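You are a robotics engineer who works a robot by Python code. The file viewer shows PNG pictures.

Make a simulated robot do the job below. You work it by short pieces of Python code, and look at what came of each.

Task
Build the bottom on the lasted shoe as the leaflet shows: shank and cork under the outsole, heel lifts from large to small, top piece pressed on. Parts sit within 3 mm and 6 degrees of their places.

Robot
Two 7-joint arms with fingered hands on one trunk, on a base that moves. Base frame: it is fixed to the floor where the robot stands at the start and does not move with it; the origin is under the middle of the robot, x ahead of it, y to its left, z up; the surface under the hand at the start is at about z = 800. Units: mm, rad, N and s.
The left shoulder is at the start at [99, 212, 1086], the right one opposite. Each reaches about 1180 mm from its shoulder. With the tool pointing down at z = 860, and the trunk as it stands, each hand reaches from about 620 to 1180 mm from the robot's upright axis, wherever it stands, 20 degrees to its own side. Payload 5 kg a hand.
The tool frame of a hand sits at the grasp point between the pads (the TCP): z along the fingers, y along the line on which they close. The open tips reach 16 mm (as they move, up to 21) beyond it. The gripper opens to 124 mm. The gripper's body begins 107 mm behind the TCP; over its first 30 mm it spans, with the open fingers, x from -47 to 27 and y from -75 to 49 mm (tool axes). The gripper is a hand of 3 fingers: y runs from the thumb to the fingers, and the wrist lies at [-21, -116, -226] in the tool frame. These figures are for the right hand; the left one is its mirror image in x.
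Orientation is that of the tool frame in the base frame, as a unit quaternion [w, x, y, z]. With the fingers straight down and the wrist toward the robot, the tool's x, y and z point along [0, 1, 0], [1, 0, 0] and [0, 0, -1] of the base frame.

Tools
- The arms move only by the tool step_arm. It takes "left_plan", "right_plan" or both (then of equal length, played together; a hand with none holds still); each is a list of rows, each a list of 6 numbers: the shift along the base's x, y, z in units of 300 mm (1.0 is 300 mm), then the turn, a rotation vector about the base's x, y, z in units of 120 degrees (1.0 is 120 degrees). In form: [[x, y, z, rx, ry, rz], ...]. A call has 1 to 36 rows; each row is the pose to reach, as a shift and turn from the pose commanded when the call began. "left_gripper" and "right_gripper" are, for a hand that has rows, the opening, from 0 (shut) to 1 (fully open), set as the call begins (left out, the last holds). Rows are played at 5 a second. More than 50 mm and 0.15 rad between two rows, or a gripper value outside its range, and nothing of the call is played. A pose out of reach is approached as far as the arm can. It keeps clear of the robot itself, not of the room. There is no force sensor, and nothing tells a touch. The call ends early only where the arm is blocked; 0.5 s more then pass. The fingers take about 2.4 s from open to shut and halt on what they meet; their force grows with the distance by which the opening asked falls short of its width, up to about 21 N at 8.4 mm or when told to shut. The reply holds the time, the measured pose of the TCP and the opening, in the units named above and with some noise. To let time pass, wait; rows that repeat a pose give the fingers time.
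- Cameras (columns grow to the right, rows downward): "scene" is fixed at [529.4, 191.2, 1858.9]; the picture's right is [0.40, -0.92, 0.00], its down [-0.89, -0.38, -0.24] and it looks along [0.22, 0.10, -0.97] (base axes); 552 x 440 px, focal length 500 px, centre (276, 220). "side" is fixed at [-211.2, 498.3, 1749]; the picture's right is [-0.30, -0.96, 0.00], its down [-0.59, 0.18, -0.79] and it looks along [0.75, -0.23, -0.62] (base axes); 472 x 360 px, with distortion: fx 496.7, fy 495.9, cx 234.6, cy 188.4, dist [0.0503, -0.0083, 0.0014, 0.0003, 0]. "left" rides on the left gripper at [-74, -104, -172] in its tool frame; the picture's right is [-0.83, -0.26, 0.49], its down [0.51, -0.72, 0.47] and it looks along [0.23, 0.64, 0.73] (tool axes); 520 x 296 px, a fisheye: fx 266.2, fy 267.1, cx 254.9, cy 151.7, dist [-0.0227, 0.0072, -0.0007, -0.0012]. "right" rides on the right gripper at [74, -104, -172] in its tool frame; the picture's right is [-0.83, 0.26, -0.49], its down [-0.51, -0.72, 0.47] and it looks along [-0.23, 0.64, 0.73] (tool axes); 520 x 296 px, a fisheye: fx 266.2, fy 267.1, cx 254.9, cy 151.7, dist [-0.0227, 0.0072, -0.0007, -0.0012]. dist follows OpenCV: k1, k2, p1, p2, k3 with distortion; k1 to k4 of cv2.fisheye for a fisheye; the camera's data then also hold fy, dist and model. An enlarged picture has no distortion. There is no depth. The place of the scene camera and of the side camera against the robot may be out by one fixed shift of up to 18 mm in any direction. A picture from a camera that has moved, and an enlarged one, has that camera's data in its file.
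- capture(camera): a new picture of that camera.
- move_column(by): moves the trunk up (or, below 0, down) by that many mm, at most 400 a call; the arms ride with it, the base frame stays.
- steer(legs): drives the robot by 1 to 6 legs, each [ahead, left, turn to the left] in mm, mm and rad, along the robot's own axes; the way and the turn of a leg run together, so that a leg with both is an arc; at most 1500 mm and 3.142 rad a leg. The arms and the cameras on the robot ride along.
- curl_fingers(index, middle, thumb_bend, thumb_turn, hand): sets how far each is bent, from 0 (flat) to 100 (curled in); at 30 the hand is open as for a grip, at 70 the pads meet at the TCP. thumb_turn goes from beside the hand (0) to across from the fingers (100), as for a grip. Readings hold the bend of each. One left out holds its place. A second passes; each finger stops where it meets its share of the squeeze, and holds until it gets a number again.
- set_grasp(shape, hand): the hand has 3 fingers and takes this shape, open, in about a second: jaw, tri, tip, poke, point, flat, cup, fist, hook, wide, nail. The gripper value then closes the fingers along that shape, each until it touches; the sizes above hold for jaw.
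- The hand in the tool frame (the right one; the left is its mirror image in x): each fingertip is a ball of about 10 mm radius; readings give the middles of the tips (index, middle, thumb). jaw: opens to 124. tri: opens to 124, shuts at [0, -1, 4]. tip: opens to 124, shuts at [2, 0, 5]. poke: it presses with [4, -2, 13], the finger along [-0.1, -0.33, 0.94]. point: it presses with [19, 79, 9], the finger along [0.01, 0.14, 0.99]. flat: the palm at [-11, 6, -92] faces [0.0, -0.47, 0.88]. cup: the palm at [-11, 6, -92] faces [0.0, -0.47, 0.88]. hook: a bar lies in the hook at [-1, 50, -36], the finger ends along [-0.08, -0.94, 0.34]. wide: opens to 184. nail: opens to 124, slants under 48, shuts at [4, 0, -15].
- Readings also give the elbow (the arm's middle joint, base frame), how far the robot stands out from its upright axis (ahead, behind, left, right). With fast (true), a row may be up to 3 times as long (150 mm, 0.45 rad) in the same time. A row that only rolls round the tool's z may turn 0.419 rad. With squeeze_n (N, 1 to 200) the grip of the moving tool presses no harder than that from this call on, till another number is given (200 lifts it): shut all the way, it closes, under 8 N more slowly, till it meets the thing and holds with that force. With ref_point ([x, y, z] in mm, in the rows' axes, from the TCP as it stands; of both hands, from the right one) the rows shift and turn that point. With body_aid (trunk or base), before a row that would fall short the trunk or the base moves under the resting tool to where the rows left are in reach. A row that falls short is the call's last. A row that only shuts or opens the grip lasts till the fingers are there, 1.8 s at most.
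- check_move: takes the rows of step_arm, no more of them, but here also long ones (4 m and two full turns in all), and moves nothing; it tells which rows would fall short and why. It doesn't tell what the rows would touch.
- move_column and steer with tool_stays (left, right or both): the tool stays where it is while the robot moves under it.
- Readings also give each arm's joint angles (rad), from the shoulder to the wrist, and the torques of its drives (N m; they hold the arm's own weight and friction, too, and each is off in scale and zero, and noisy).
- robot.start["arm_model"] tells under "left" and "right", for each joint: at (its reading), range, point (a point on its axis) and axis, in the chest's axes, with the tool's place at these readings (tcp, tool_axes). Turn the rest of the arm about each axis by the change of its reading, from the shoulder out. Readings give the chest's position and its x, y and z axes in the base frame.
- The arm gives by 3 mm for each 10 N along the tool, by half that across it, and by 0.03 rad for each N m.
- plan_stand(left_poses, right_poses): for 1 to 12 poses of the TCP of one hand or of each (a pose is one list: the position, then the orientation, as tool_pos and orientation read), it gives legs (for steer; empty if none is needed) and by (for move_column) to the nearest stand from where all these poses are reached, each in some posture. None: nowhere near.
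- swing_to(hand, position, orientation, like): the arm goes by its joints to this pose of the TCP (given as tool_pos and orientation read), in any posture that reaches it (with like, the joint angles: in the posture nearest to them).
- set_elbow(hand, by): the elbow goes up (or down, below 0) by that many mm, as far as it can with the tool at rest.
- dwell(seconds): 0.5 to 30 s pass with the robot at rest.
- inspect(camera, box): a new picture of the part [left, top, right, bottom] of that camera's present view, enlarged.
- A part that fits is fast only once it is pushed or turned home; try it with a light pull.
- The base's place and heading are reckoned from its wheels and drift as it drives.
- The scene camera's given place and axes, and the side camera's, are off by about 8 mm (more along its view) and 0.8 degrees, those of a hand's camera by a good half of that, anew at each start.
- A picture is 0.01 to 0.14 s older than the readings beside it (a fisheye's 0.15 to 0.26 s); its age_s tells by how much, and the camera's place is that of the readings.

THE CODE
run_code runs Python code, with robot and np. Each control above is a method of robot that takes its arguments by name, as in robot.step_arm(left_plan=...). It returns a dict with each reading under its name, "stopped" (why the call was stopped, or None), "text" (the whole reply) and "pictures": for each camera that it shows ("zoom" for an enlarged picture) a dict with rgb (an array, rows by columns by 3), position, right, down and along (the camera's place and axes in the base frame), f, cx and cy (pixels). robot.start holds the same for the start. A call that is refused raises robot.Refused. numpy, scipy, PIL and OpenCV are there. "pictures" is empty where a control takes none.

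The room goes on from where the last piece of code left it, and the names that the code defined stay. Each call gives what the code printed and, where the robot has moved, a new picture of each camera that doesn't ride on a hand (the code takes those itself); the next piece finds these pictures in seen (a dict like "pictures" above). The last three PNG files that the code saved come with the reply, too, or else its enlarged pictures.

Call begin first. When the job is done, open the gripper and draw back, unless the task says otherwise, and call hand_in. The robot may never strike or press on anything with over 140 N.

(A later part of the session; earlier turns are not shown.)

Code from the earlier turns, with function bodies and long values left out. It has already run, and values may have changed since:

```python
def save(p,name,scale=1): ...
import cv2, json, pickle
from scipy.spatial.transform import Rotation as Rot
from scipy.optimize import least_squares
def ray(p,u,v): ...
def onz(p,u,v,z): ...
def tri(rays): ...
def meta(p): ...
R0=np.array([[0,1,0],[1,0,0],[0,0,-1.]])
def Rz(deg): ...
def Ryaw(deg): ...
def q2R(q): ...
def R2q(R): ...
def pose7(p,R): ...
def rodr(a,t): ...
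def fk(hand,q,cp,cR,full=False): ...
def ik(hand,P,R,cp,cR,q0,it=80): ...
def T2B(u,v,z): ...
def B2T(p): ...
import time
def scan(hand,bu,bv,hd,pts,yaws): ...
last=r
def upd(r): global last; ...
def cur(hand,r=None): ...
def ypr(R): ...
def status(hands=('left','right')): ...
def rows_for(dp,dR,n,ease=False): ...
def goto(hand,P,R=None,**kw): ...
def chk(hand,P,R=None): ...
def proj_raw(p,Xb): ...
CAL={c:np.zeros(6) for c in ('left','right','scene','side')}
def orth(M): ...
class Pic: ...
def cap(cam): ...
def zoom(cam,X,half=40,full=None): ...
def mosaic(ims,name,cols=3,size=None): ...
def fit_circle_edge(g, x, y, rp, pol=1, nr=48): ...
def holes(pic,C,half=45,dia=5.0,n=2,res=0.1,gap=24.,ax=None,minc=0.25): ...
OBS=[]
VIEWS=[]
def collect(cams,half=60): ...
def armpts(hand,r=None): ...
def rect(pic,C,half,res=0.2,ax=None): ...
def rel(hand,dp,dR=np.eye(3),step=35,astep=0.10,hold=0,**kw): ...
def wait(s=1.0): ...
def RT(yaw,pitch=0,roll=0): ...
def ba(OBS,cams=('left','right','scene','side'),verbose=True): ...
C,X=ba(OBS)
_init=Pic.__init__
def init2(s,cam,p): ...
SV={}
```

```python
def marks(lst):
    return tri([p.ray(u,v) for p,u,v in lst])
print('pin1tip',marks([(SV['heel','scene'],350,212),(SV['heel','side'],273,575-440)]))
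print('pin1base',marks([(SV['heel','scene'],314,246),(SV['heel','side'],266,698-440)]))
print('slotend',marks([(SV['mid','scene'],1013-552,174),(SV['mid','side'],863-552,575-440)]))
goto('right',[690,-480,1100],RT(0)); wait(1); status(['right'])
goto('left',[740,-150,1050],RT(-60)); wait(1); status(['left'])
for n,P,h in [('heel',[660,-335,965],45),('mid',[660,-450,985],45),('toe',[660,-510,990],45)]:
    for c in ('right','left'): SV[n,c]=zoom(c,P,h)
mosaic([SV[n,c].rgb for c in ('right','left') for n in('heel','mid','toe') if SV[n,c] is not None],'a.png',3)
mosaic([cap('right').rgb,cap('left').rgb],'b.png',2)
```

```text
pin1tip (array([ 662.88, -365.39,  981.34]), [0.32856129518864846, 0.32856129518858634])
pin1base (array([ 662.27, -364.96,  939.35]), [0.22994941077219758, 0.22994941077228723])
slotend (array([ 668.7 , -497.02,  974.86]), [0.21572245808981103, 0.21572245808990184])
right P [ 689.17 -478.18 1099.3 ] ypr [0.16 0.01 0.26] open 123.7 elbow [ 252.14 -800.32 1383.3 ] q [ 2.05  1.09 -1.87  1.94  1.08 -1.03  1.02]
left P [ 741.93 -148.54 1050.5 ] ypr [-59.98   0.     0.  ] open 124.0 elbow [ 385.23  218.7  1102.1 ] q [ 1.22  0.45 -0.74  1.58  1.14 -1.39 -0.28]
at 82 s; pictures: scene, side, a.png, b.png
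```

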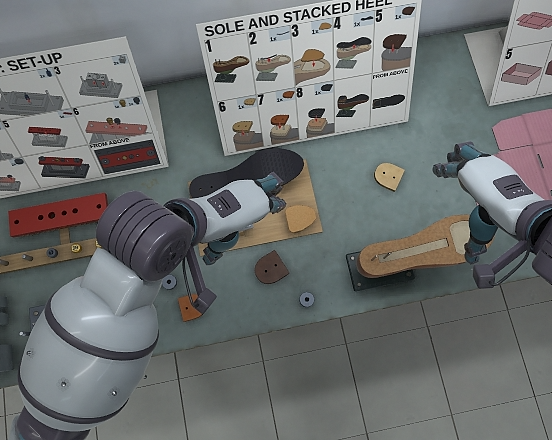

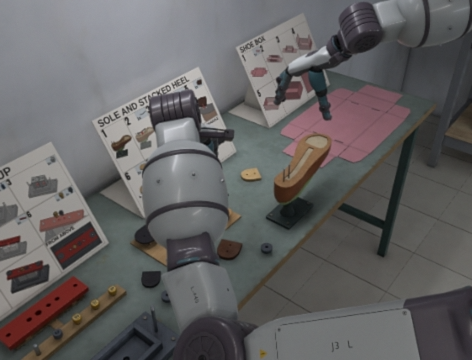

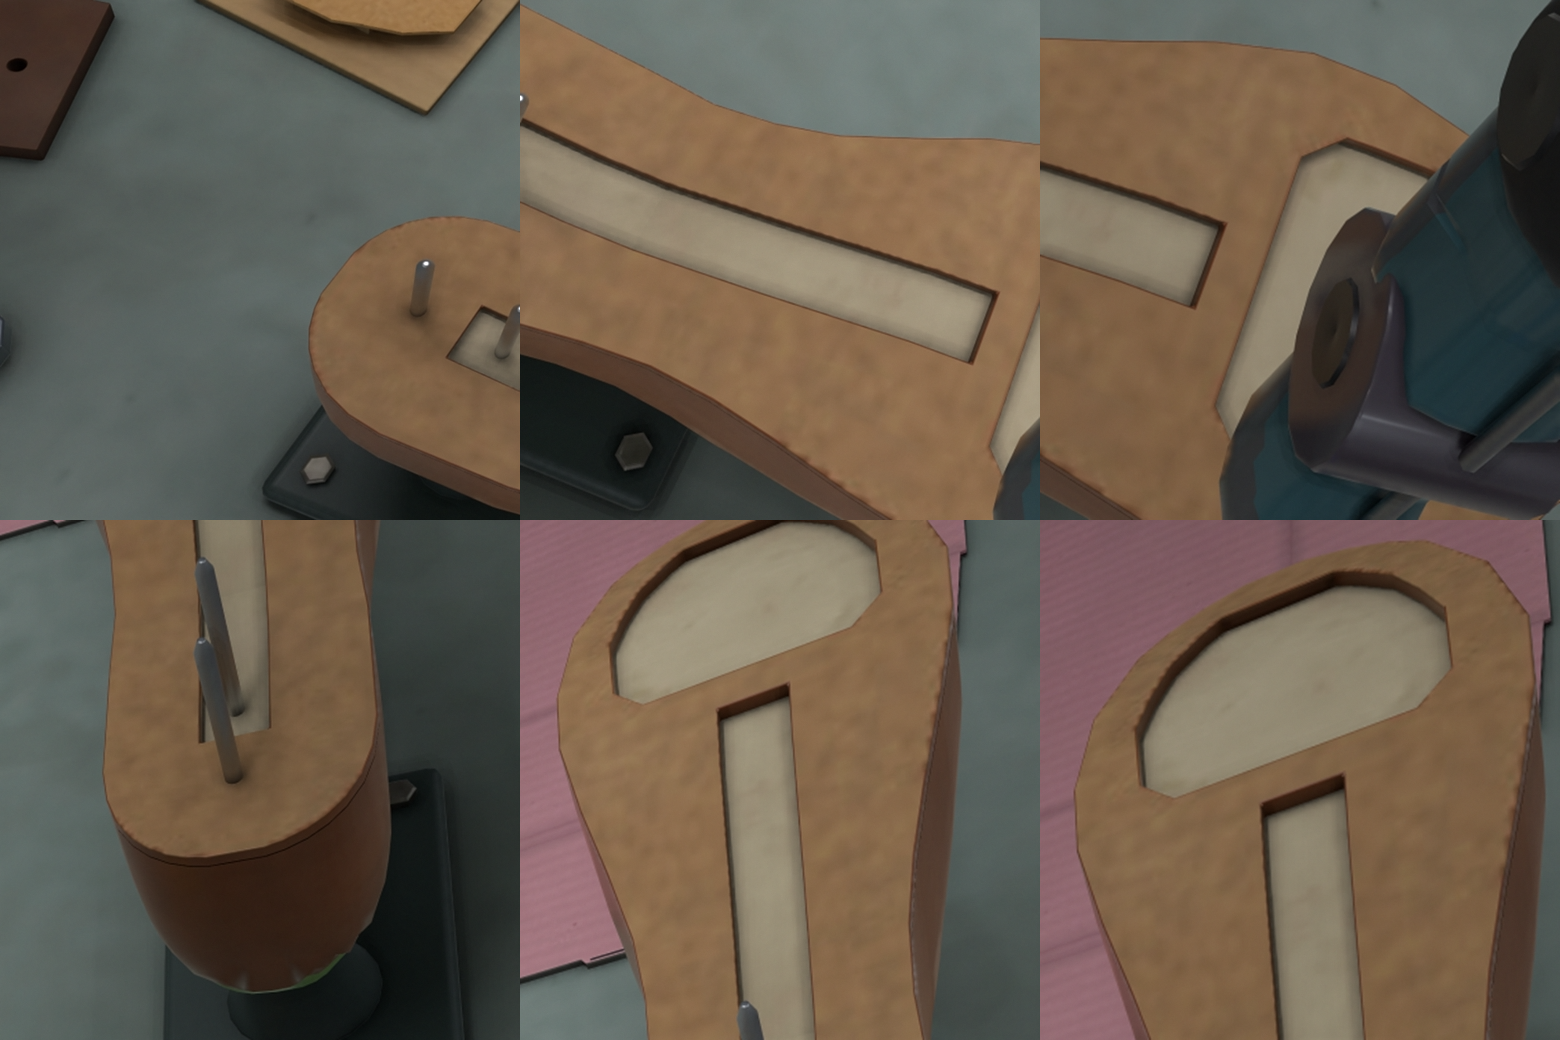

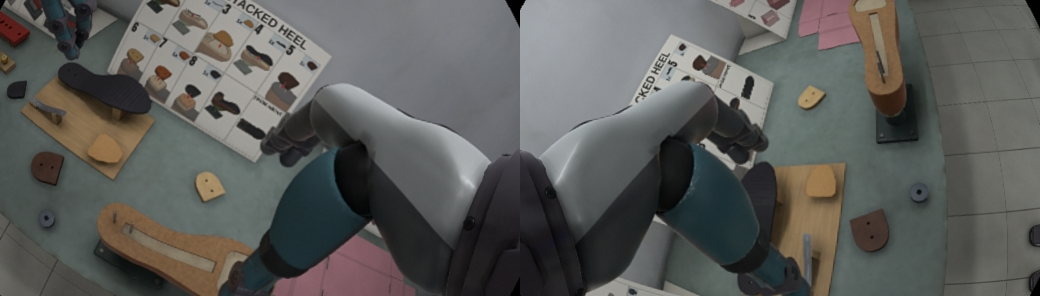

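```python
vr=len(VIEWS);VIEWS.append(cap('right'));vl=len(VIEWS);VIEWS.append(cap('left'))
VID={'right':vr,'left':vl,'scene':2,'side':3}
OFF={('heel','right'):(0,0),('mid','right'):(520,0),('toe','right'):(1040,0),('heel','left'):(0,520),('mid','left'):(520,520),('toe','left'):(1040,520),
('heel','scene'):(0,0),('mid','scene'):(552,0),('toe','scene'):(1104,0),('heel','side'):(0,440),('mid','side'):(552,440),('toe','side'):(1104,440)}
M={'sA':[('heel','right',482,306),('heel','left',199,743),('heel','scene',360,203)],
'sB':[('heel','right',446,357),('heel','left',271,728),('heel','scene',376,266),('heel','side',313,686)],
'sC':[('mid','right',999,292),('toe','right',1226,223),('mid','left',717,709),('toe','left',1260,803),('mid','scene',1013,174),('mid','side',863,575)],
'sD':[('mid','right',973,364),('toe','right',1195,308),('mid','left',790,683),('toe','left',1346,773),('mid','scene',1028,228),('mid','side',900,589)],
'p1':[('toe','right',1301,157),('toe','scene',1196,193),('toe','left',1174,798)],
'p2':[('toe','right',1348,138),('toe','scene',1217,161)],
'p8':[('toe','right',1216,408),('toe','scene',1245,359),('toe','left',1418,708),('mid','side',947,585)],
'p5':[('toe','scene',1438,174),('toe','left',1333,572),('mid','side',948,479)],
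'tip1':[('heel','right',426,262),('heel','left',202,637),('heel','scene',351,211),('heel','side',273.5,573)],
'tip2':[('heel','left',202,558),('heel','scene',455,190),('heel','side',322,533)],
'base1':[('heel','right',418,311),('heel','left',234,777),('heel','scene',314,246),('heel','side',266,698)],
'base2':[('heel','right',502,352),('heel','left',238,709),('heel','scene',411,228),('heel','side',314,666)]}
OBS2=[]
for n,l in M.items():
    for a,c,x,y in l:
        ox,oy=OFF[a,c]; OBS2.append((VID[c],SV[a,c],n,np.array([x-ox+.5,y-oy+.5])))
    print(n,tri([o[1].ray(*o[3]) for o in OBS2 if o[2]==n]))
k=len(OBS); n0=len(VIEWS); collect(['right','left'])
OBS[k:]=[({n0:vr,n0+1:vl}[o[0]],)+o[1:] for o in OBS[k:]]
def ba2(ob,verbose=True,sp=0.8,sr=0.0012):
    cams=('left','right','scene','side'); names=sorted(set(o[2] for o in ob))
    vs=sorted(set(o[0] for o in ob if o[1].cam in('left','right')))
    X0=np.array([tri([o[1].ray(*o[3]) for o in ob if o[2]==n])[0] for n in names])
    x0=np.r_[np.concatenate([CAL[c] for c in cams]),X0.ravel(),np.zeros(6*len(vs))]; a=24;b=24+3*len(names)
    def res(x,raw=False):
        C={c:x[6*i:6*i+6] for i,c in enumerate(cams)}; X=x[a:b].reshape(-1,3); V=x[b:].reshape(-1,6); out=[]
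        for vid,z,n,uv in ob:
            c=C[z.cam]+(V[vs.index(vid)] if vid in vs else 0)
            P=X[names.index(n)]; dist=(P-z.o0)@z.R0[:,2]
            out.append((z.proj(P,c)-uv)*dist/z.f)
        if raw: return np.array(out)
        w=np.array([0.05 if o[2][:3] in('bro','tan','ora') else 0.25 for o in ob])[:,None]
        pri=[np.r_[C[c][:3]/(5 if c in('left','right') else 20),C[c][3:]/(0.009 if c in('left','right') else 0.016)] for c in cams]
        return np.r_[(np.array(out)/w).ravel(),np.concatenate(pri),(V/np.r_[[sp]*3,[sr]*3]).ravel()]
    s=least_squares(res,x0,x_scale='jac',max_nfev=6); E=res(s.x,True)
    sd=np.sqrt(np.diag(np.linalg.inv(s.jac.T@s.jac)))
    C={c:s.x[6*i:6*i+6] for i,c in enumerate(cams)}; X=dict(zip(names,s.x[a:b].reshape(-1,3))); V=dict(zip(vs,s.x[b:].reshape(-1,6)))
    if verbose:
        for i,c in enumerate(cams): print(c,C[c][:3],np.degrees(C[c][3:]),'sd',sd[6*i:6*i+3],np.degrees(sd[6*i+3:6*i+6]))
        for i,n in enumerate(names): print(n,X[n],sd[a+3*i:a+3*i+3],'res %.2f'%np.abs(E[[o[2]==n for o in ob]]).max())
        for v in vs: print(v,VIEWS[v].cam,VIEWS[v].R0@V[v][:3],np.degrees(VIEWS[v].R0@V[v][3:]))
    return C,X,V
t0=time.time(); C,X,V=ba2(OBS+OBS2); print(time.time()-t0)
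```

```text
sA (array([ 669.79, -377.96,  939.22]), [1.1051358108826572, 1.0003446832619174, 0.10779330539469707])
sB (array([ 654.58, -377.7 ,  939.25]), [0.8467845783021863, 0.7218634938370226, 0.227561734925011, 0.10378686229364614])
sC (array([ 668.55, -496.37,  975.65]), [0.9728810423903029, 1.0277298824149705, 1.1970123444780694, 1.3214271433063522, 0.2999901682549987, 0.7235554308532204])
sD (array([ 653.33, -496.13,  975.76]), [0.9348854427040709, 0.9508943255819119, 0.9285986248524409, 0.8389486017995414, 0.4438221006252382, 0.36053752448153026])
p1 (array([ 684.76, -505.22,  977.89]), [1.2955623849780424, 0.21350256721184355, 1.148715831970917])
p2 (array([ 692.74, -515.2 ,  972.13]), [0.31639273841776794, 0.3163927384178842])
p8 (array([ 640.12, -505.09,  977.72]), [1.146170773236763, 0.40284271668127897, 0.9390333208238657, 0.22095215431255855])
p5 (array([ 667.84, -563.1 ,  980.31]), [8.855529630019843, 12.729077400696507, 4.998128629867778])
tip1 (array([ 662.4 , -365.15,  982.44]), [1.089442044528561, 0.7373250789270789, 0.6666400749305886, 0.3444384805510807])
tip2 (array([ 662.72, -389.59,  981.84]), [0.4645779256540626, 0.348001795833697, 0.5610536099814111])
base1 (array([ 662.17, -365.09,  939.19]), [1.1137930050912865, 1.1638225447868276, 0.21534724018121662, 0.23305220650881026])
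base2 (array([ 661.75, -388.91,  936.25]), [0.7615157373183237, 0.8474614247958303, 0.30971900500309685, 0.4263583786791298])
right [('brown', [701.0, -173.1], np.float64(5.16), np.float64(23.93)), ('tan', [858.3, -468.1], np.float64(5.06), np.float64(23.91))]
left [('brown', [702.5, -173.0], np.float64(5.24), np.float64(23.92)), ('tan', [859.6, -468.3], np.float64(5.16), np.float64(23.94))]
left [-3.72 -4.65 -7.61] [-0.05  0.57 -0.06] sd [0.87 0.88 0.86] [0.07 0.07 0.08]
right [ 0.7  -7.37 -9.32] [ 0.12 -0.03  0.15] sd [0.74 0.82 0.86] [0.07 0.07 0.07]
scene [20.56  1.9  15.39] [0.6 0.2 1. ] sd [1.42 1.31 1.32] [0.07 0.08 0.07]
side [-5.84 -6.31 11.87] [-0.53  0.03  0.71] sd [1.78 1.7  1.78] [0.07 0.08 0.08]
base1 [ 659.84 -364.05  947.88] [0.6  0.6  1.07] res 1.16
base2 [ 659.39 -387.71  945.13] [0.61 0.61 1.08] res 0.82
brown0 [ 699.6  -173.31  818.37] [0.61 0.58 1.04] res 0.11
brown1 [ 707.68 -195.74  818.52] [0.6  0.57 1.04] res 0.08
orange0 [659.85  -0.57 817.13] [0.68 0.66 1.05] res 0.04
orange1 [661.73 -24.39 817.32] [0.67 0.64 1.04] res 0.05
p1 [ 682.11 -502.7   987.16] [0.67 0.71 1.13] res 1.46
p2 [ 686.85 -508.16  993.03] [0.85 1.02 2.21] res 0.04
p5 [ 663.49 -558.01  993.33] [0.7  0.77 1.15] res 11.78
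p8 [ 637.7  -502.55  987.37] [0.66 0.7  1.13] res 1.29
sA [ 667.44 -376.82  947.73] [0.61 0.61 1.12] res 1.00
sB [ 652.27 -376.59  948.05] [0.61 0.61 1.07] res 0.81
sC [ 666.23 -494.08  985.02] [0.65 0.68 1.1 ] res 1.47
sD [ 651.11 -493.81  985.23] [0.65 0.68 1.1 ] res 1.18
tan0 [ 855.53 -467.26  820.21] [0.73 0.7  1.16] res 0.06
tan1 [ 840.68 -485.86  820.44] [0.73 0.71 1.17] res 0.09
tip1 [ 660.03 -363.97  991.12] [0.61 0.61 1.05] res 1.01
tip2 [ 659.82 -387.73  991.03] [0.62 0.66 1.09] res 1.15
0 right [ 0.23 -1.89  0.36] [ 0.03  0.   -0.03]
1 left [ 0.62  0.08 -0.47] [ 0.04 -0.01 -0.06]
4 right [-0.59  0.72  0.11] [-0.01  0.03 -0.05]
5 right [-1.37 -0.29  0.56] [-0.03  0.08 -0.12]
6 right [-0.58 -1.15  1.18] [-0.12  0.02 -0.11]
7 right [-0.01 -0.97  0.31] [-0.05 -0.   -0.01]
8 right [-0.17  0.2  -0.41] [-0.02  0.01  0.06]
9 right [-0.37  1.23 -0.55] [0.03 0.03 0.07]
10 right [ 1.26 -0.01 -0.98] [ 0.07 -0.06  0.05]
14 right [-0.4   3.   -0.93] [ 0.01 -0.03  0.05]
15 right [-1.2  -0.15  1.37] [ 0.05  0.09 -0.07]
16 right [-0.06 -1.09  0.31] [-0.09  0.    0.01]
17 right [0.31 2.54 0.18] [ 0.   -0.06  0.04]
18 left [-0.19  0.39 -0.35] [-0.01 -0.   -0.11]
19 left [-0.07 -0.06 -0.24] [-0.02 -0.02  0.06]
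20 left [0.36 1.58 0.72] [-0.01 -0.07 -0.02]
21 left [ 0.68 -1.47  0.73] [-0.07 -0.05  0.23]
22 left [-0.07 -1.5   0.16] [-0.06  0.04 -0.09]
23 left [ 0.   1.2 -0.6] [0.07 0.01 0.05]
24 left [-0.57  0.11 -0.39] [-0.02 -0.    0.01]
27 right [-0.1  -0.58  0.87] [0.11 0.   0.07]
28 left [-0.26  0.16  2.28] [ 0.01  0.14 -0.07]
7.749012231826782
at 82 s; pictures: 305_zoom.png, 307_zoom.png, 308_zoom.png
```

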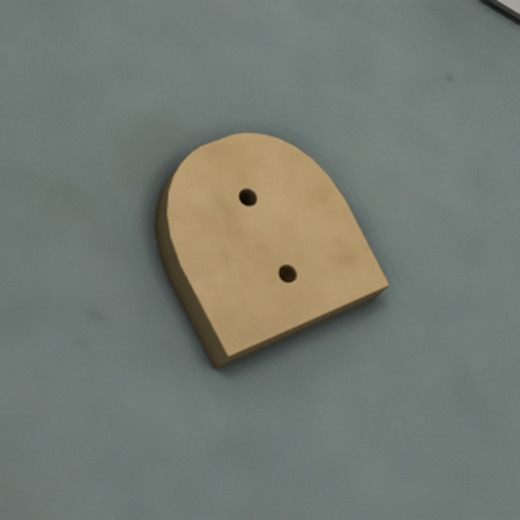

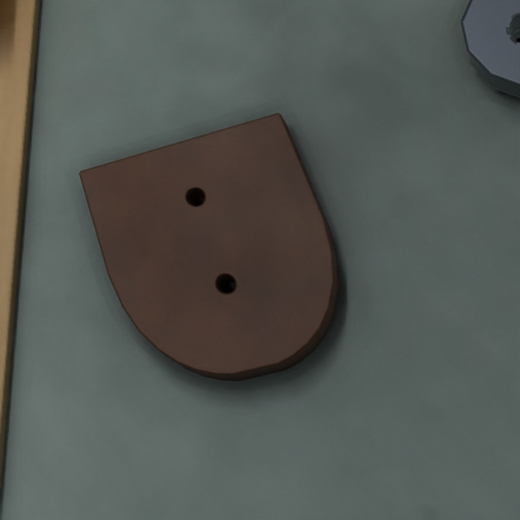

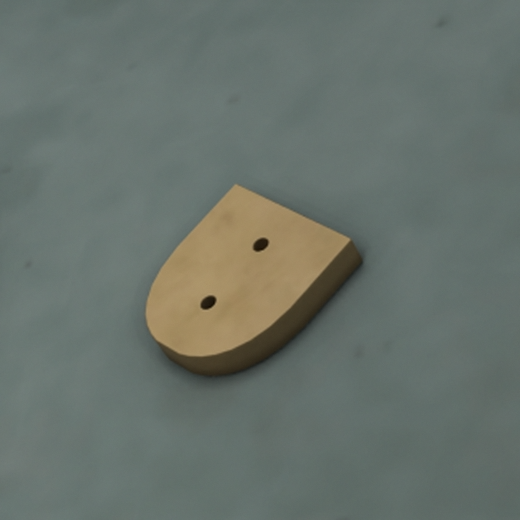

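```python
OBS2=[o for o in OBS2 if o[2] not in('p5','p2')]
C,X,V=ba2(OBS+OBS2)
```

```text
left [ 0.24 -2.98 -3.82] [-0.2   0.31  0.1 ] sd [0.87 0.88 0.86] [0.07 0.07 0.08]
right [ 0.63 -4.79 -4.87] [ 0.17 -0.23  0.24] sd [0.74 0.82 0.86] [0.07 0.07 0.07]
scene [17.37 -3.32 18.  ] [0.32 0.35 0.9 ] sd [1.43 1.32 1.32] [0.07 0.08 0.07]
side [-5.47  0.72 19.11] [-0.47 -0.04  0.77] sd [1.78 1.74 1.79] [0.07 0.08 0.08]
base1 [ 661.55 -364.97  939.09] [0.6  0.6  1.08] res 0.24
base2 [ 661.15 -388.86  936.13] [0.61 0.61 1.09] res 0.17
brown0 [ 701.03 -173.13  810.92] [0.61 0.58 1.05] res 0.05
brown1 [ 709.2  -195.66  810.91] [0.61 0.57 1.05] res 0.05
orange0 [660.78   0.26 810.85] [0.68 0.66 1.06] res 0.05
orange1 [662.7  -23.63 810.9 ] [0.67 0.65 1.05] res 0.05
p1 [ 684.17 -505.43  977.57] [0.67 0.71 1.14] res 0.25
p8 [ 639.57 -505.12  977.6 ] [0.66 0.7  1.14] res 0.25
sA [ 669.12 -377.96  938.88] [0.61 0.61 1.12] res 0.15
sB [ 653.95 -377.61  939.16] [0.61 0.61 1.08] res 0.23
sC [ 668.05 -496.53  975.41] [0.66 0.68 1.11] res 0.30
sD [ 652.81 -496.27  975.55] [0.65 0.68 1.12] res 0.19
tan0 [ 858.61 -468.98  810.73] [0.74 0.7  1.18] res 0.07
tan1 [ 843.76 -487.78  810.77] [0.74 0.71 1.19] res 0.03
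tip1 [ 661.73 -364.92  982.45] [0.61 0.61 1.06] res 0.25
tip2 [ 661.57 -388.94  982.16] [0.62 0.66 1.1 ] res 0.17
0 right [ 0.25 -1.8   0.26] [ 0.01  0.   -0.03]
1 left [ 0.19 -0.04  0.13] [ 0.02 -0.   -0.07]
4 right [-0.14 -0.32  0.05] [-0.02  0.03 -0.05]
5 right [-0.57 -0.18 -0.16] [-0.01  0.05 -0.11]
6 right [-0.14 -0.11  0.98] [-0.05 -0.   -0.05]
7 right [-0.22  0.3   0.02] [0.01 0.01 0.01]
8 right [-0.5   0.27 -0.48] [-0.    0.04  0.04]
9 right [-0.69  0.21  0.1 ] [0.03 0.05 0.03]
10 right [ 0.99 -0.57 -0.84] [ 0.04 -0.03  0.02]
14 right [ 0.16  0.77 -0.62] [-0.03 -0.02  0.04]
15 right [0.17 0.03 1.21] [ 0.04 -0.01  0.03]
16 right [-0.02 -0.04 -0.64] [-0.01  0.02  0.06]
17 right [0.16 1.51 0.35] [-0.03 -0.04  0.01]
18 left [-0.2   0.14  0.06] [ 0.03  0.03 -0.1 ]
19 left [ 0.22 -0.28 -0.13] [-0.05 -0.04  0.06]
20 left [ 0.66  0.95 -0.32] [ 0.05 -0.03  0.  ]
21 left [-0.18  0.09  0.05] [ 0.   -0.01  0.11]
22 left [ 0.84 -0.32  0.02] [-0.01 -0.02 -0.03]
23 left [ 0.43 -0.36 -0.43] [-0.04 -0.02  0.13]
24 left [-0.85  0.    0.23] [-0.03  0.    0.02]
27 right [-0.13 -0.12  0.15] [-0.01 -0.01  0.  ]
28 left [-0.51 -0.09  0.12] [ 0.    0.01 -0.1 ]
at 82 s; pictures: none, as the robot has not moved
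```

```python
CAL.update(C); LMX=dict(X)
goto('left',[800,60,960],RT(-50)); wait(1); status(['left'])
PARTS=[('shH',[790,-55,830],35),('shT',[790,-135,850],35),('cork',[795,-255,830],45),('soH',[895,-45,830],55),('soT',[905,-240,860],70),('black',[790,15,810],45)]
for n,P,h in PARTS: SV[n,'left']=zoom('left',P,h)
mosaic([SV[n,'left'].rgb for n,_,_ in PARTS if SV[n,'left'] is not None],'a.png',3)
goto('left',[520,260,1100],RT(-30)); wait(1)
for n,P,h in PARTS:
    for c in('scene','side'): SV[n,c]=zoom(c,P,h)
mosaic([SV[n,'scene'].rgb for n,_,_ in PARTS],'b.png',3)
mosaic([SV[n,'side'].rgb for n,_,_ in PARTS],'c.png',3)
print([n for n,_,_ in PARTS if SV[n,'left'] is not None])
```

```text
left P [799.99  57.49 958.4 ] ypr [-50.25   0.34   0.12] open 124.0 elbow [ 329.48  292.87 1097.1 ] q [ 1.11  0.62 -0.63  1.36  1.2  -1.26 -0.52]
['shH', 'shT', 'cork', 'soH', 'soT', 'black']
at 90 s; pictures: scene, side, a.png, b.png, c.png
```

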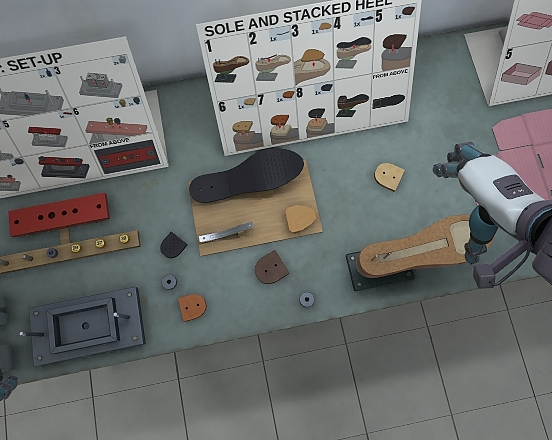

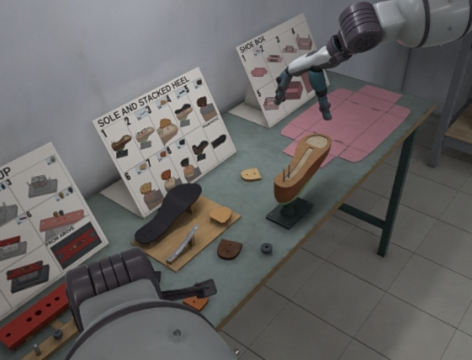

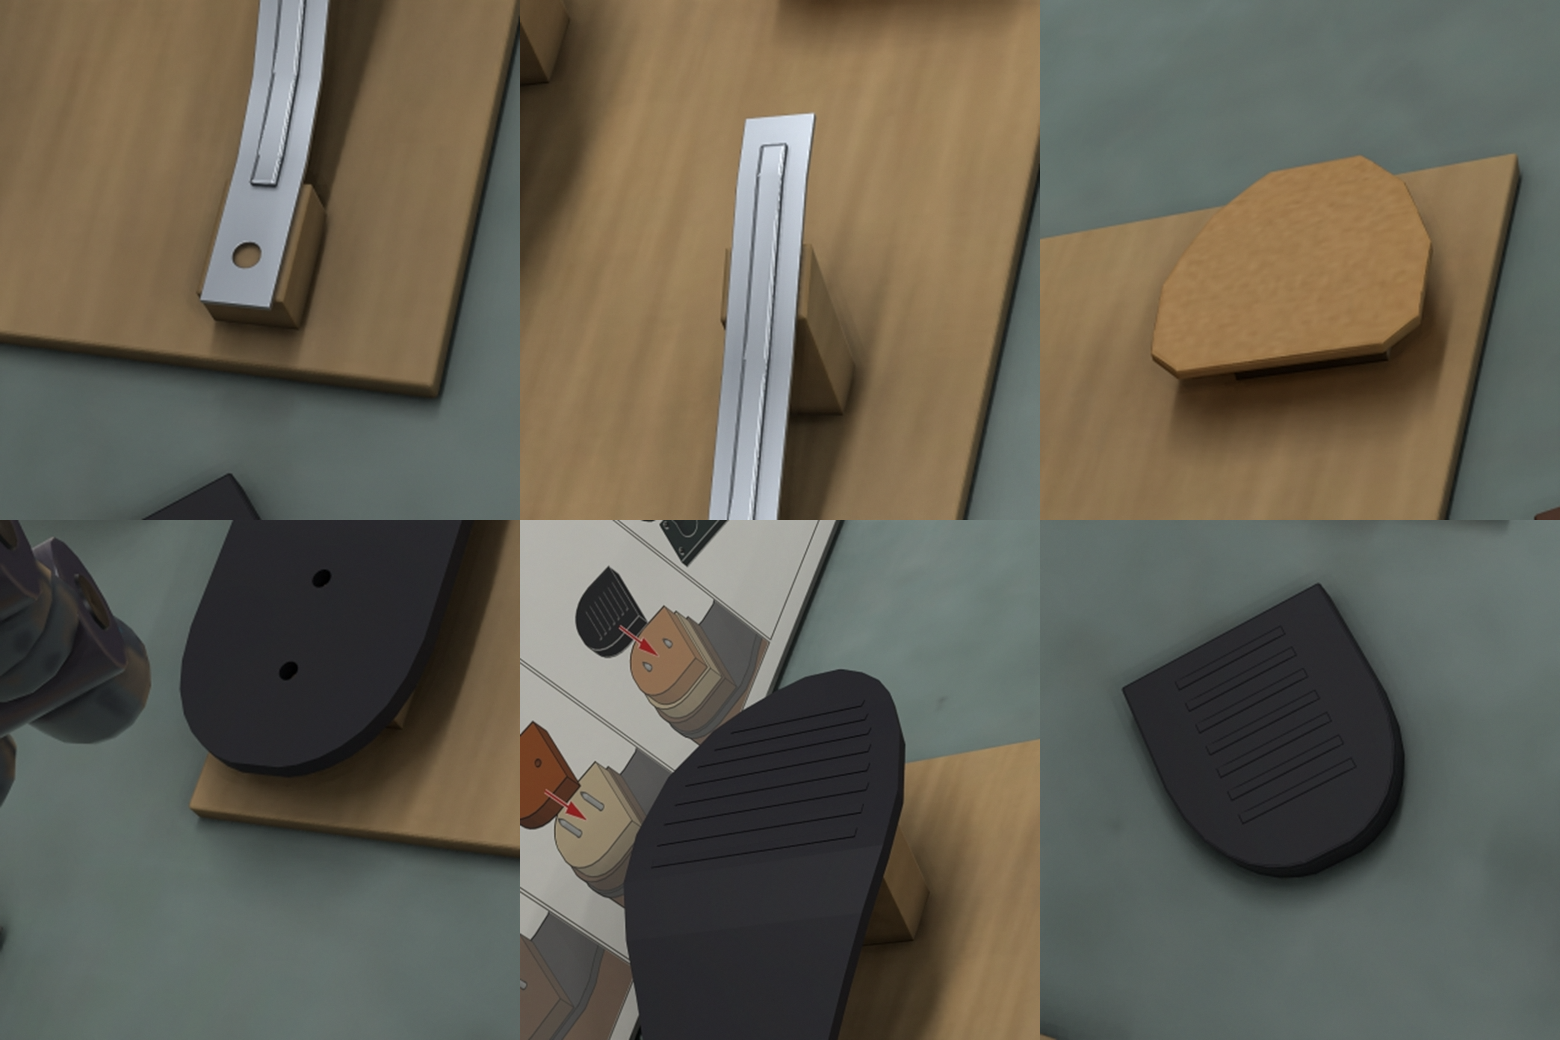

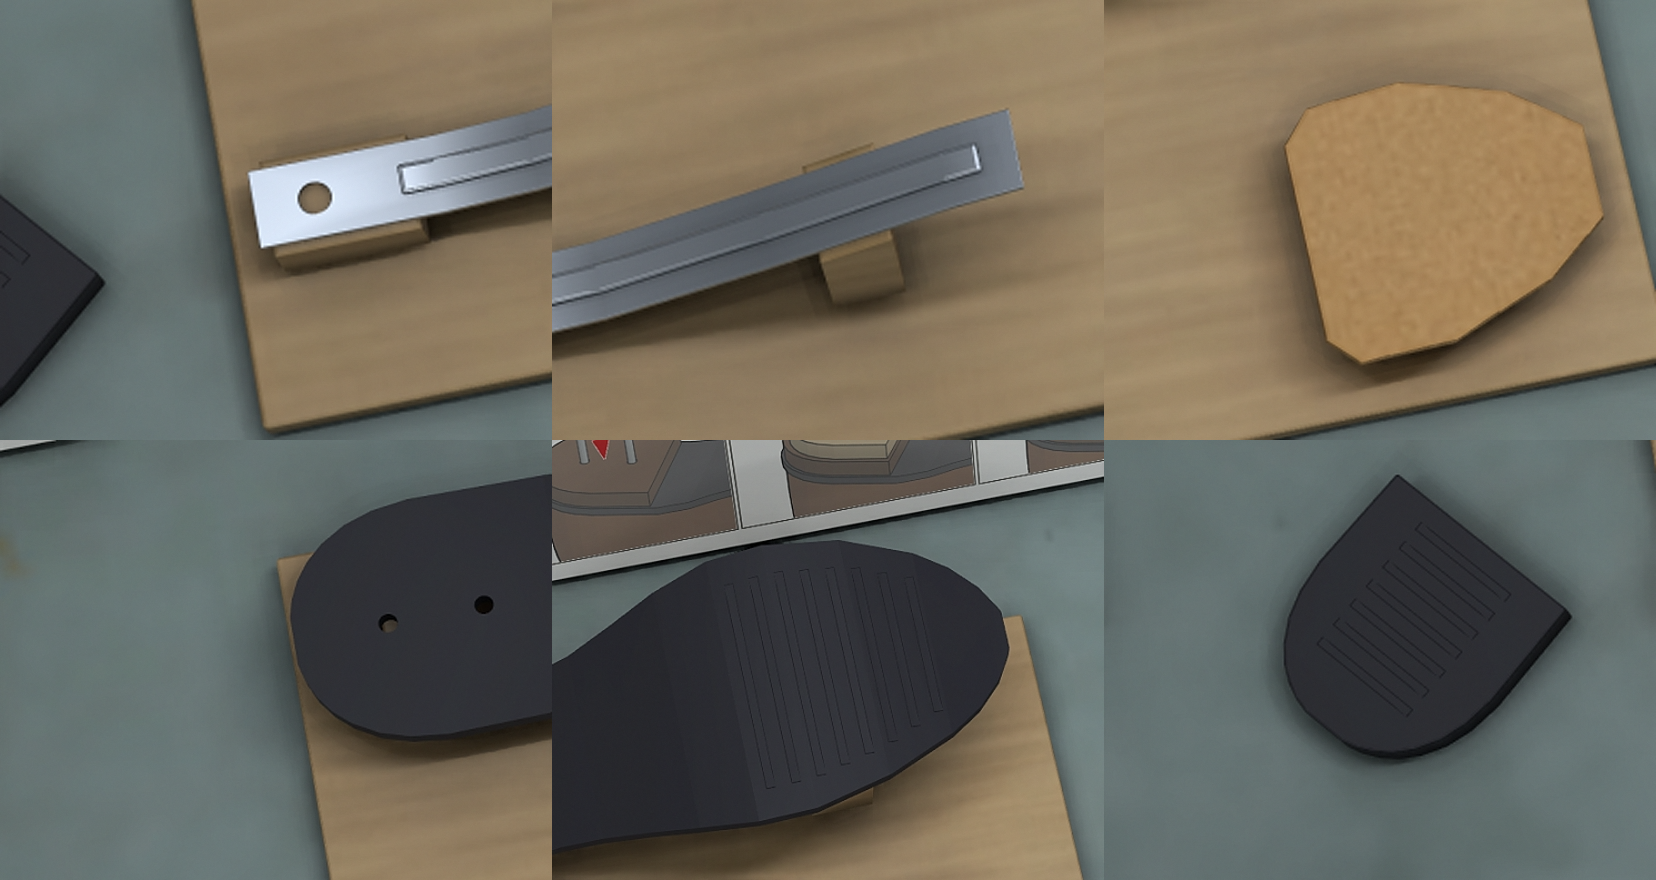

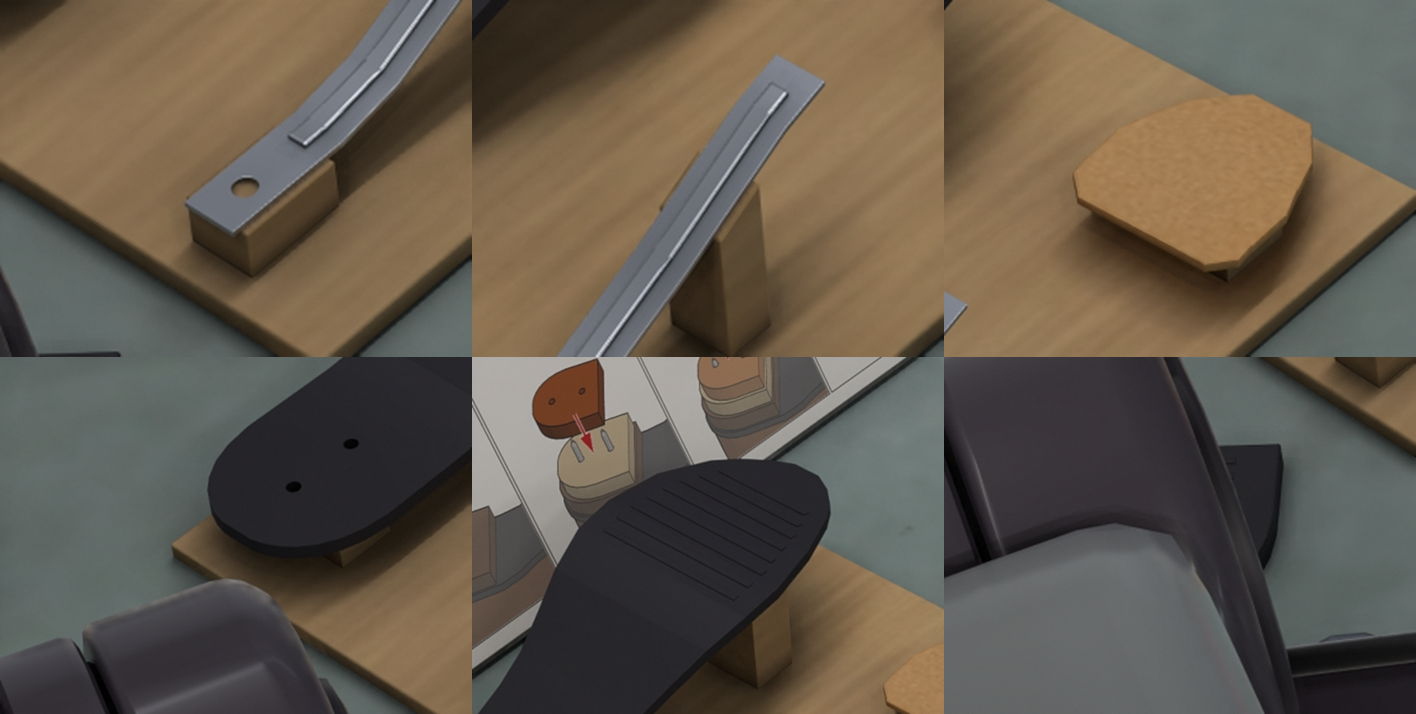

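```python
TILE={'left':(520,520),'right':(520,520),'scene':(552,440),'side':(472,357)}
def mk(names,lst):
    rays=[]
    for c,x,y in lst:
        w,h=TILE[c]; k=int(y//h)*3+int(x//w); rays.append(SV[names[k],c].ray(x%w+.5,y%h+.5))
    X,e=tri(rays); return X,np.round(e,2)
N=[n for n,_,_ in PARTS]
G={}
for n,l in {'sh_hole':[('left',246.5,254.5),('scene',314.5,197),('side',245,186)],
'sh_A':[('left',201,299),('scene',248,173),('side',186,201)],'sh_B':[('left',271,306),('scene',261,247),('side',233,233)],
'sh_C':[('left',746,119),('scene',1008,110),('side',778,55)],'sh_D':[('left',815,113),('scene',1023,187),('side',824,81)],
'rib0':[('left',252,183),('scene',398,165),('side',289,135)],
'blk1':[('left',277,309),('side',249,235),('scene',275,252)],'blk1bot':[('left',296,328),('side',251,277),('scene',283,271)],
'blk2top':[('left',811,245),('side',757,185),('scene',891,231)],'blk2bot':[('left',843,414),('side',727,356),('scene',835,305)],
'board':[('left',436,390),('scene',264,429)],
'c1':[('left',1178,371),('scene',1285,147),('side',1078,198)],'c2':[('left',1152,354),('scene',1307,109),('side',1074,175)],
'c8':[('left',1386,344),('scene',1327,340),('side',1203,265)],'c7':[('left',1418,317),('scene',1361,362),('side',1238,261)],
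'c4':[('left',1271,173),('scene',1583,125),('side',1254,95)],'c5':[('left',1361,155),('scene',1604,214),('side',1310,123)],
'so1':[('left',288.5,670.5),('scene',388,623),('side',293.5,486.5)],'so2':[('left',321.5,578),('scene',484,604.5),('side',351,443)],
'bl1':[('left',1122,690),('scene',1397,475)],'bl2':[('left',1319,583),('scene',1566,610),('side',1280,444)],
}.items():
    G[n],e=mk(N,l); print(n,G[n],e)
```

```text
sh_hole [794.55 -60.53 819.82] [0.44 0.17 0.35]
sh_A [800.7  -50.74 819.97] [0.36 0.13 0.3 ]
sh_B [788.17 -50.69 819.5 ] [0.61 0.27 0.41]
sh_C [ 799.62 -166.44  855.62] [0.31 0.18 0.18]
sh_D [ 786.92 -166.15  855.86] [0.53 0.22 0.46]
rib0 [796.56 -74.79 820.73] [0.55 0.3  0.27]
blk1 [787.46 -52.48 817.05] [0.94 0.86 0.28]
blk1bot [786.65 -52.2  807.17] [0.23 0.27 0.05]
blk2top [ 786.42 -144.55  844.5 ] [0.98 0.33 0.72]
blk2bot [ 785.82 -132.25  807.21] [0.7  0.85 0.38]
board [761.53 -44.49 804.37] [0.61 0.61]
c1 [ 814.79 -238.62  823.88] [0.55 0.27 0.43]
c2 [ 821.71 -244.91  823.75] [0.49 0.35 0.32]
c8 [ 772.82 -238.11  824.09] [1.07 0.55 0.72]
c7 [ 767.   -244.09  824.38] [0.48 0.3  0.22]
c4 [ 807.22 -300.41  820.22] [0.63 0.51 0.19]
c5 [ 787.85 -300.07  820.75] [0.72 0.36 0.49]
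so1 [899.47 -72.64 826.99] [0.29 0.05 0.35]
so2 [899.16 -96.64 827.19] [0.32 0.05 0.36]
bl1 [827.11   6.24 806.4 ] [0.03 0.03]
bl2 [792.19 -22.58 807.84] [0.35 0.22 0.43]
at 90 s; pictures: none, as the robot has not moved
```

```python
CAMT={'left':np.array([-74,-104,-172.]),'right':np.array([74,-104,-172.])}
def campose(hand,campos,R): return np.array(campos,float)-R@CAMT[hand],R
Pobs,Robs=campose('left',[661,-130,1040],RT(-58,-35,0)); print(Pobs)
print(chk('left',Pobs+[0,0,60],Robs))
goto('left',Pobs+[0,60,80],Robs); goto('left',Pobs,Robs); 
goto('right',[661,-377,1060],RT(0)); wait(1); status()
cap('left').save('a.png')
```

```text
[ 821.18 -246.7   958.76]
every row is in reach
left fingertips at the last pose, as now bent (base frame): [[869.0, 228.0, 1055.0], [880.0, 250.0, 1054.0], [764.0, 283.0, 974.0]]
left P [ 819.97 -245.73  957.7 ] ypr [-57.89 -35.51  -0.19] open 124.0 elbow [ 333.18  159.33 1000.2 ] q [ 0.99  0.32 -0.63  1.38  1.37 -0.72 -0.75]
right P [ 661.97 -378.6  1061.7 ] ypr [ 0.06  0.04 -0.41] open 123.7 elbow [ 311.7  -761.47 1370.3 ] q [ 2.01  0.95 -1.86  2.05  0.94 -1.13  1.28]
at 97 s; pictures: scene, side, a.png
```

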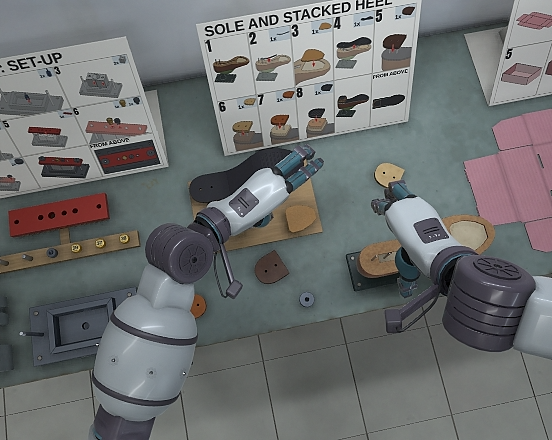

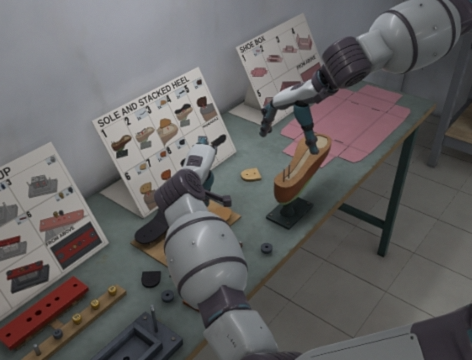

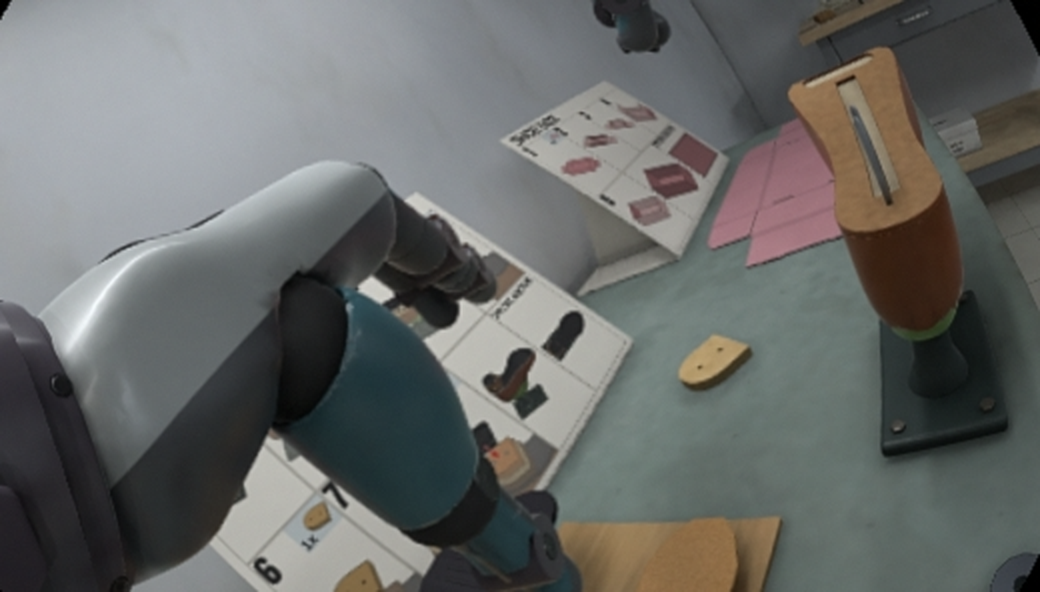

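```python
def Rx(d): return Rot.from_euler('x',d,degrees=True).as_matrix()
def Ry(d): return Rot.from_euler('y',d,degrees=True).as_matrix()
Pobs,Robs=campose('left',[661,-130,1040],Rx(-20)@RT(-62,-35,0)); print(Pobs,ypr(Robs))
goto('left',Pobs,Robs); wait(.5)
AXU=(np.array([-1.,0,0]),np.array([0,0,-1.]))   # seen from the heel: right = -u, down=-z
AXV=(np.array([0,-1.,0]),np.array([0,0,-1.]))   # seen from the robot
def grip(hand,val,sq=None,n=2):
    kw={hand+'_gripper':float(val)}
    if sq is not None: kw['squeeze_n']=sq
    return rel(hand,[0,0,0],hold=n-1,**kw)
ims=[];ims2=[]
for sh in ('jaw','tip','nail'):
    upd(robot.set_grasp(shape=sh,hand='right'))
    for op in (0.11,0.45):
        grip('right',op,n=8); wait(.5)
        print(sh,op,last['right_opening'],last['right_bend'],last['right_fingertips'])
        P,R=cur('right'); z=zoom('left',P,55); im=rect(z,P-[0,0,-5],(50,35),0.2,AXU)[0]
        for zz in (0,-10,-20): cv2.line(im,(0,int((40-zz)/0.2)),(15,int((40-zz)/0.2)),(255,0,0),1)
        ims.append(im)
        if op<0.2: ims2.append(zoom('right',P,35).rgb)
mosaic(ims,'a.png',2); mosaic(ims2,'b.png',3); status()
```

```text
[ 812.65 -277.68 1007.29] [-51.5  -51.85 -15.07]
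jaw 0.11 13.3 [66.0, 66.0, 66.0, 100.0] [[8.1, 15.9, 5.3], [-15.8, 17.3, 4.4], [0.1, -17.1, 3.6]]
jaw 0.45 53.4 [52.0, 52.0, 53.0, 100.0] [[8.2, 36.7, 4.2], [-15.3, 36.2, 5.4], [-0.2, -37.8, 3.4]]
tip 0.11 15.3 [65.0, 93.0, 65.0, 100.0] [[1.6, 15.3, 4.9], [-13.0, -4.7, -56.8], [0.5, -17.6, 3.4]]
tip 0.45 53.6 [51.0, 93.0, 53.0, 100.0] [[-0.6, 37.1, 4.7], [-13.0, -4.7, -56.8], [0.1, -39.1, 4.1]]
nail 0.11 13.4 [73.0, 93.0, 50.0, 100.0] [[5.9, 17.6, -14.2], [-12.7, -5.2, -56.4], [2.4, -18.3, -15.8]]
nail 0.45 55.8 [57.0, 93.0, 43.0, 100.0] [[2.1, 37.2, -8.1], [-12.7, -5.2, -56.4], [2.4, -39.1, -10.0]]
left P [ 812.93 -279.21 1006.3 ] ypr [-51.61 -51.8  -14.75] open 124.0 elbow [317.   111.62 973.7 ] q [ 0.92  0.2  -0.46  1.31  1.72 -0.75 -1.04]
right P [ 661.64 -378.74 1062.1 ] ypr [ 0.06  0.15 -0.21] open 55.8 elbow [ 311.7  -761.47 1370.3 ] q [ 2.01  0.95 -1.86  2.05  0.94 -1.13  1.28]
at 125 s; pictures: scene, side, a.png, b.png
```

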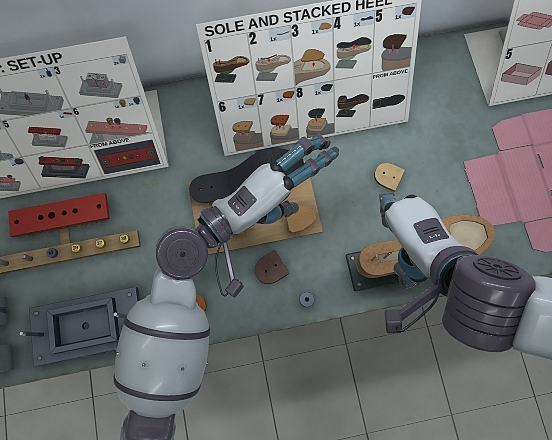

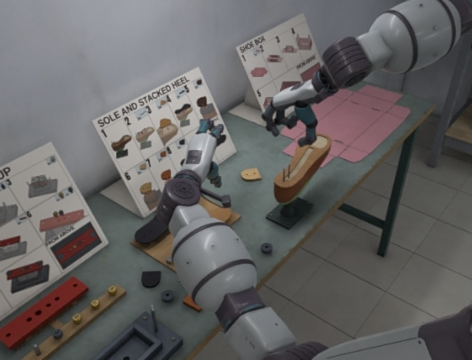

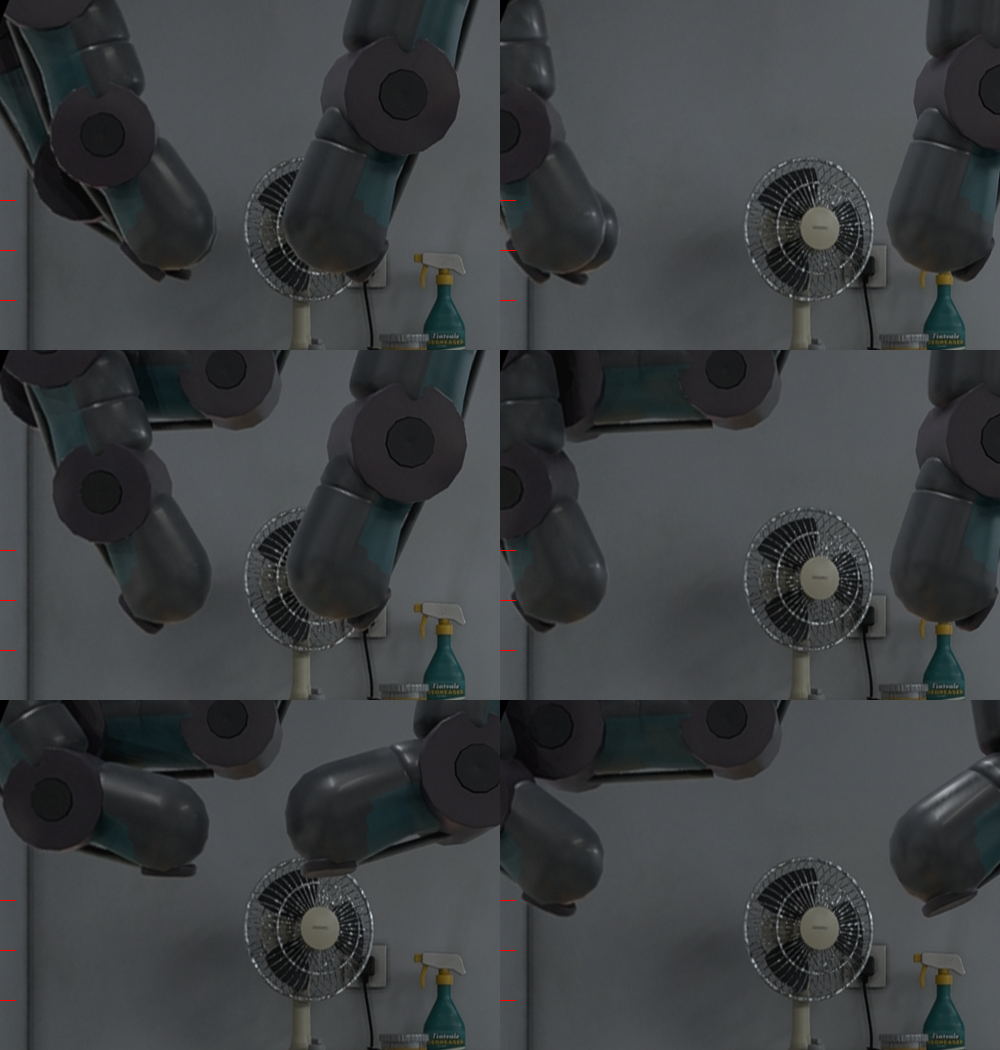

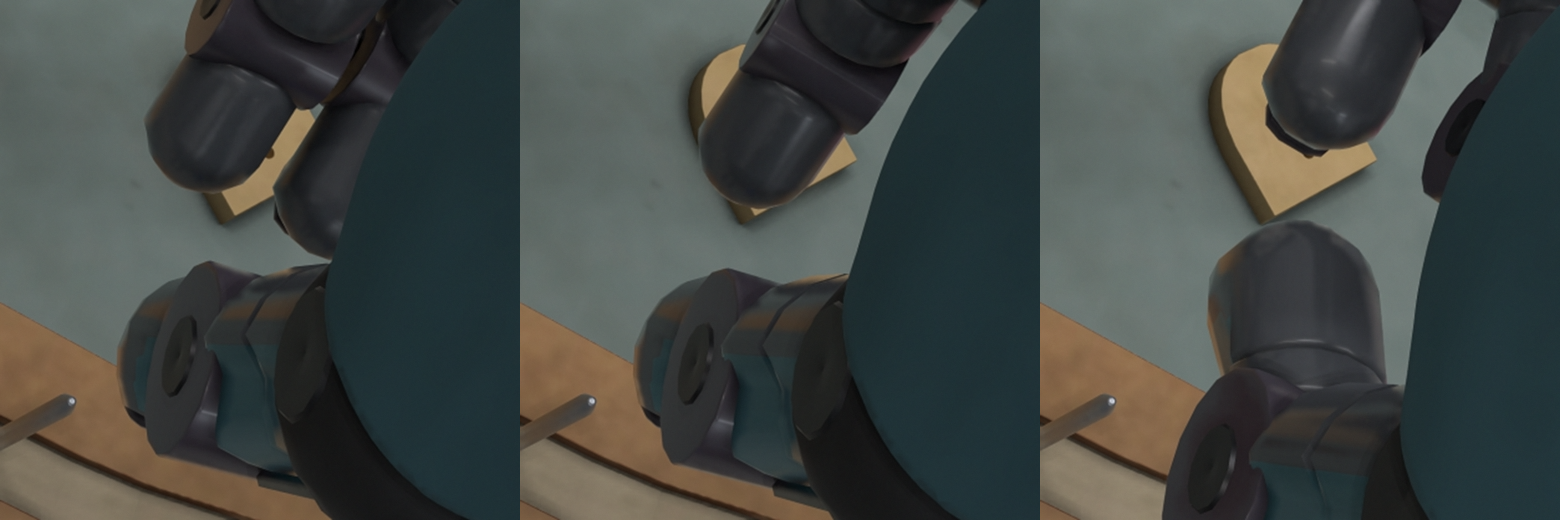

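```python
def grid(im,C,half,res,ax,step=10,col=(255,255,0)):
    im=im.copy(); hx,hy=(half,half) if np.isscalar(half) else half
    e1,e2=ax if ax is not None else (np.array([0,-1.,0]),np.array([-1.,0,0])); C=np.array(C,float)
    ov=im.copy()
    for k,(e,h) in enumerate(((e1,hx),(e2,hy))):
        i=int(np.abs(e).argmax()); s=np.sign(e[i])
        for val in np.arange(np.ceil((C[i]-h)/step)*step,C[i]+h,step):
            p=int(round(((val-C[i])*s+h)/res-.5))
            if k==0: cv2.line(ov,(p,0),(p,im.shape[0]),col,1); cv2.putText(im,'%d'%val,(p+2,12),0,0.38,col,1);cv2.putText(ov,'%d'%val,(p+2,12),0,0.38,col,1)
            else: cv2.line(ov,(0,p),(im.shape[1],p),col,1); cv2.putText(im,'%d'%val,(2,p-2),0,0.38,col,1);cv2.putText(ov,'%d'%val,(2,p-2),0,0.38,col,1)
    return cv2.addWeighted(im,0.7,ov,0.3,0)
def rg(pic,C,half,res=0.2,ax=None,step=10,gain=1.0):
    im=rect(pic,C,half,res,ax)[0]
    if gain!=1: im=np.clip(im.astype(float)*gain,0,255).astype(np.uint8)
    return grid(im,C,half,res,ax,step)
upd(robot.set_grasp(shape='jaw',hand='right'))
goto('right',[700,-480,1130],RT(0))
goto('left',Pobs+[-20,80,80],Robs); goto('left',[480,330,1120],RT(-30)); wait(1)
a=zoom('side',[790,-108,835],70); b=zoom('side',[655,-437,955],70); c=zoom('side',[900,-170,845],130)
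mosaic([rg(a,[787.6,-108,835],(70,30),0.125,AXV),rg(b,[653.4,-437,955],(70,30),0.125,AXV)],'a.png',1)
sc=zoom('scene',[900,-170,845],130)
mosaic([rg(sc,[900,-170,845],(140,60),0.25,None,20,1.5)],'b.png',1); status()
```

```text
left P [ 479.65  330.4  1124.5 ] ypr [-29.78  -0.23  -0.41] open 124.0 elbow [ -12.82  485.2  1178.3 ] q [-0.06  1.19  0.65  2.06  1.53 -1.35 -0.23]
right P [ 700.59 -478.85 1128.2 ] ypr [ 0.06 -0.1   0.05] open 120.7 elbow [ 259.   -799.68 1387.9 ] q [ 2.09  1.08 -1.83  1.92  1.13 -1.07  0.98]
at 134 s; pictures: scene, side, a.png, b.png
```

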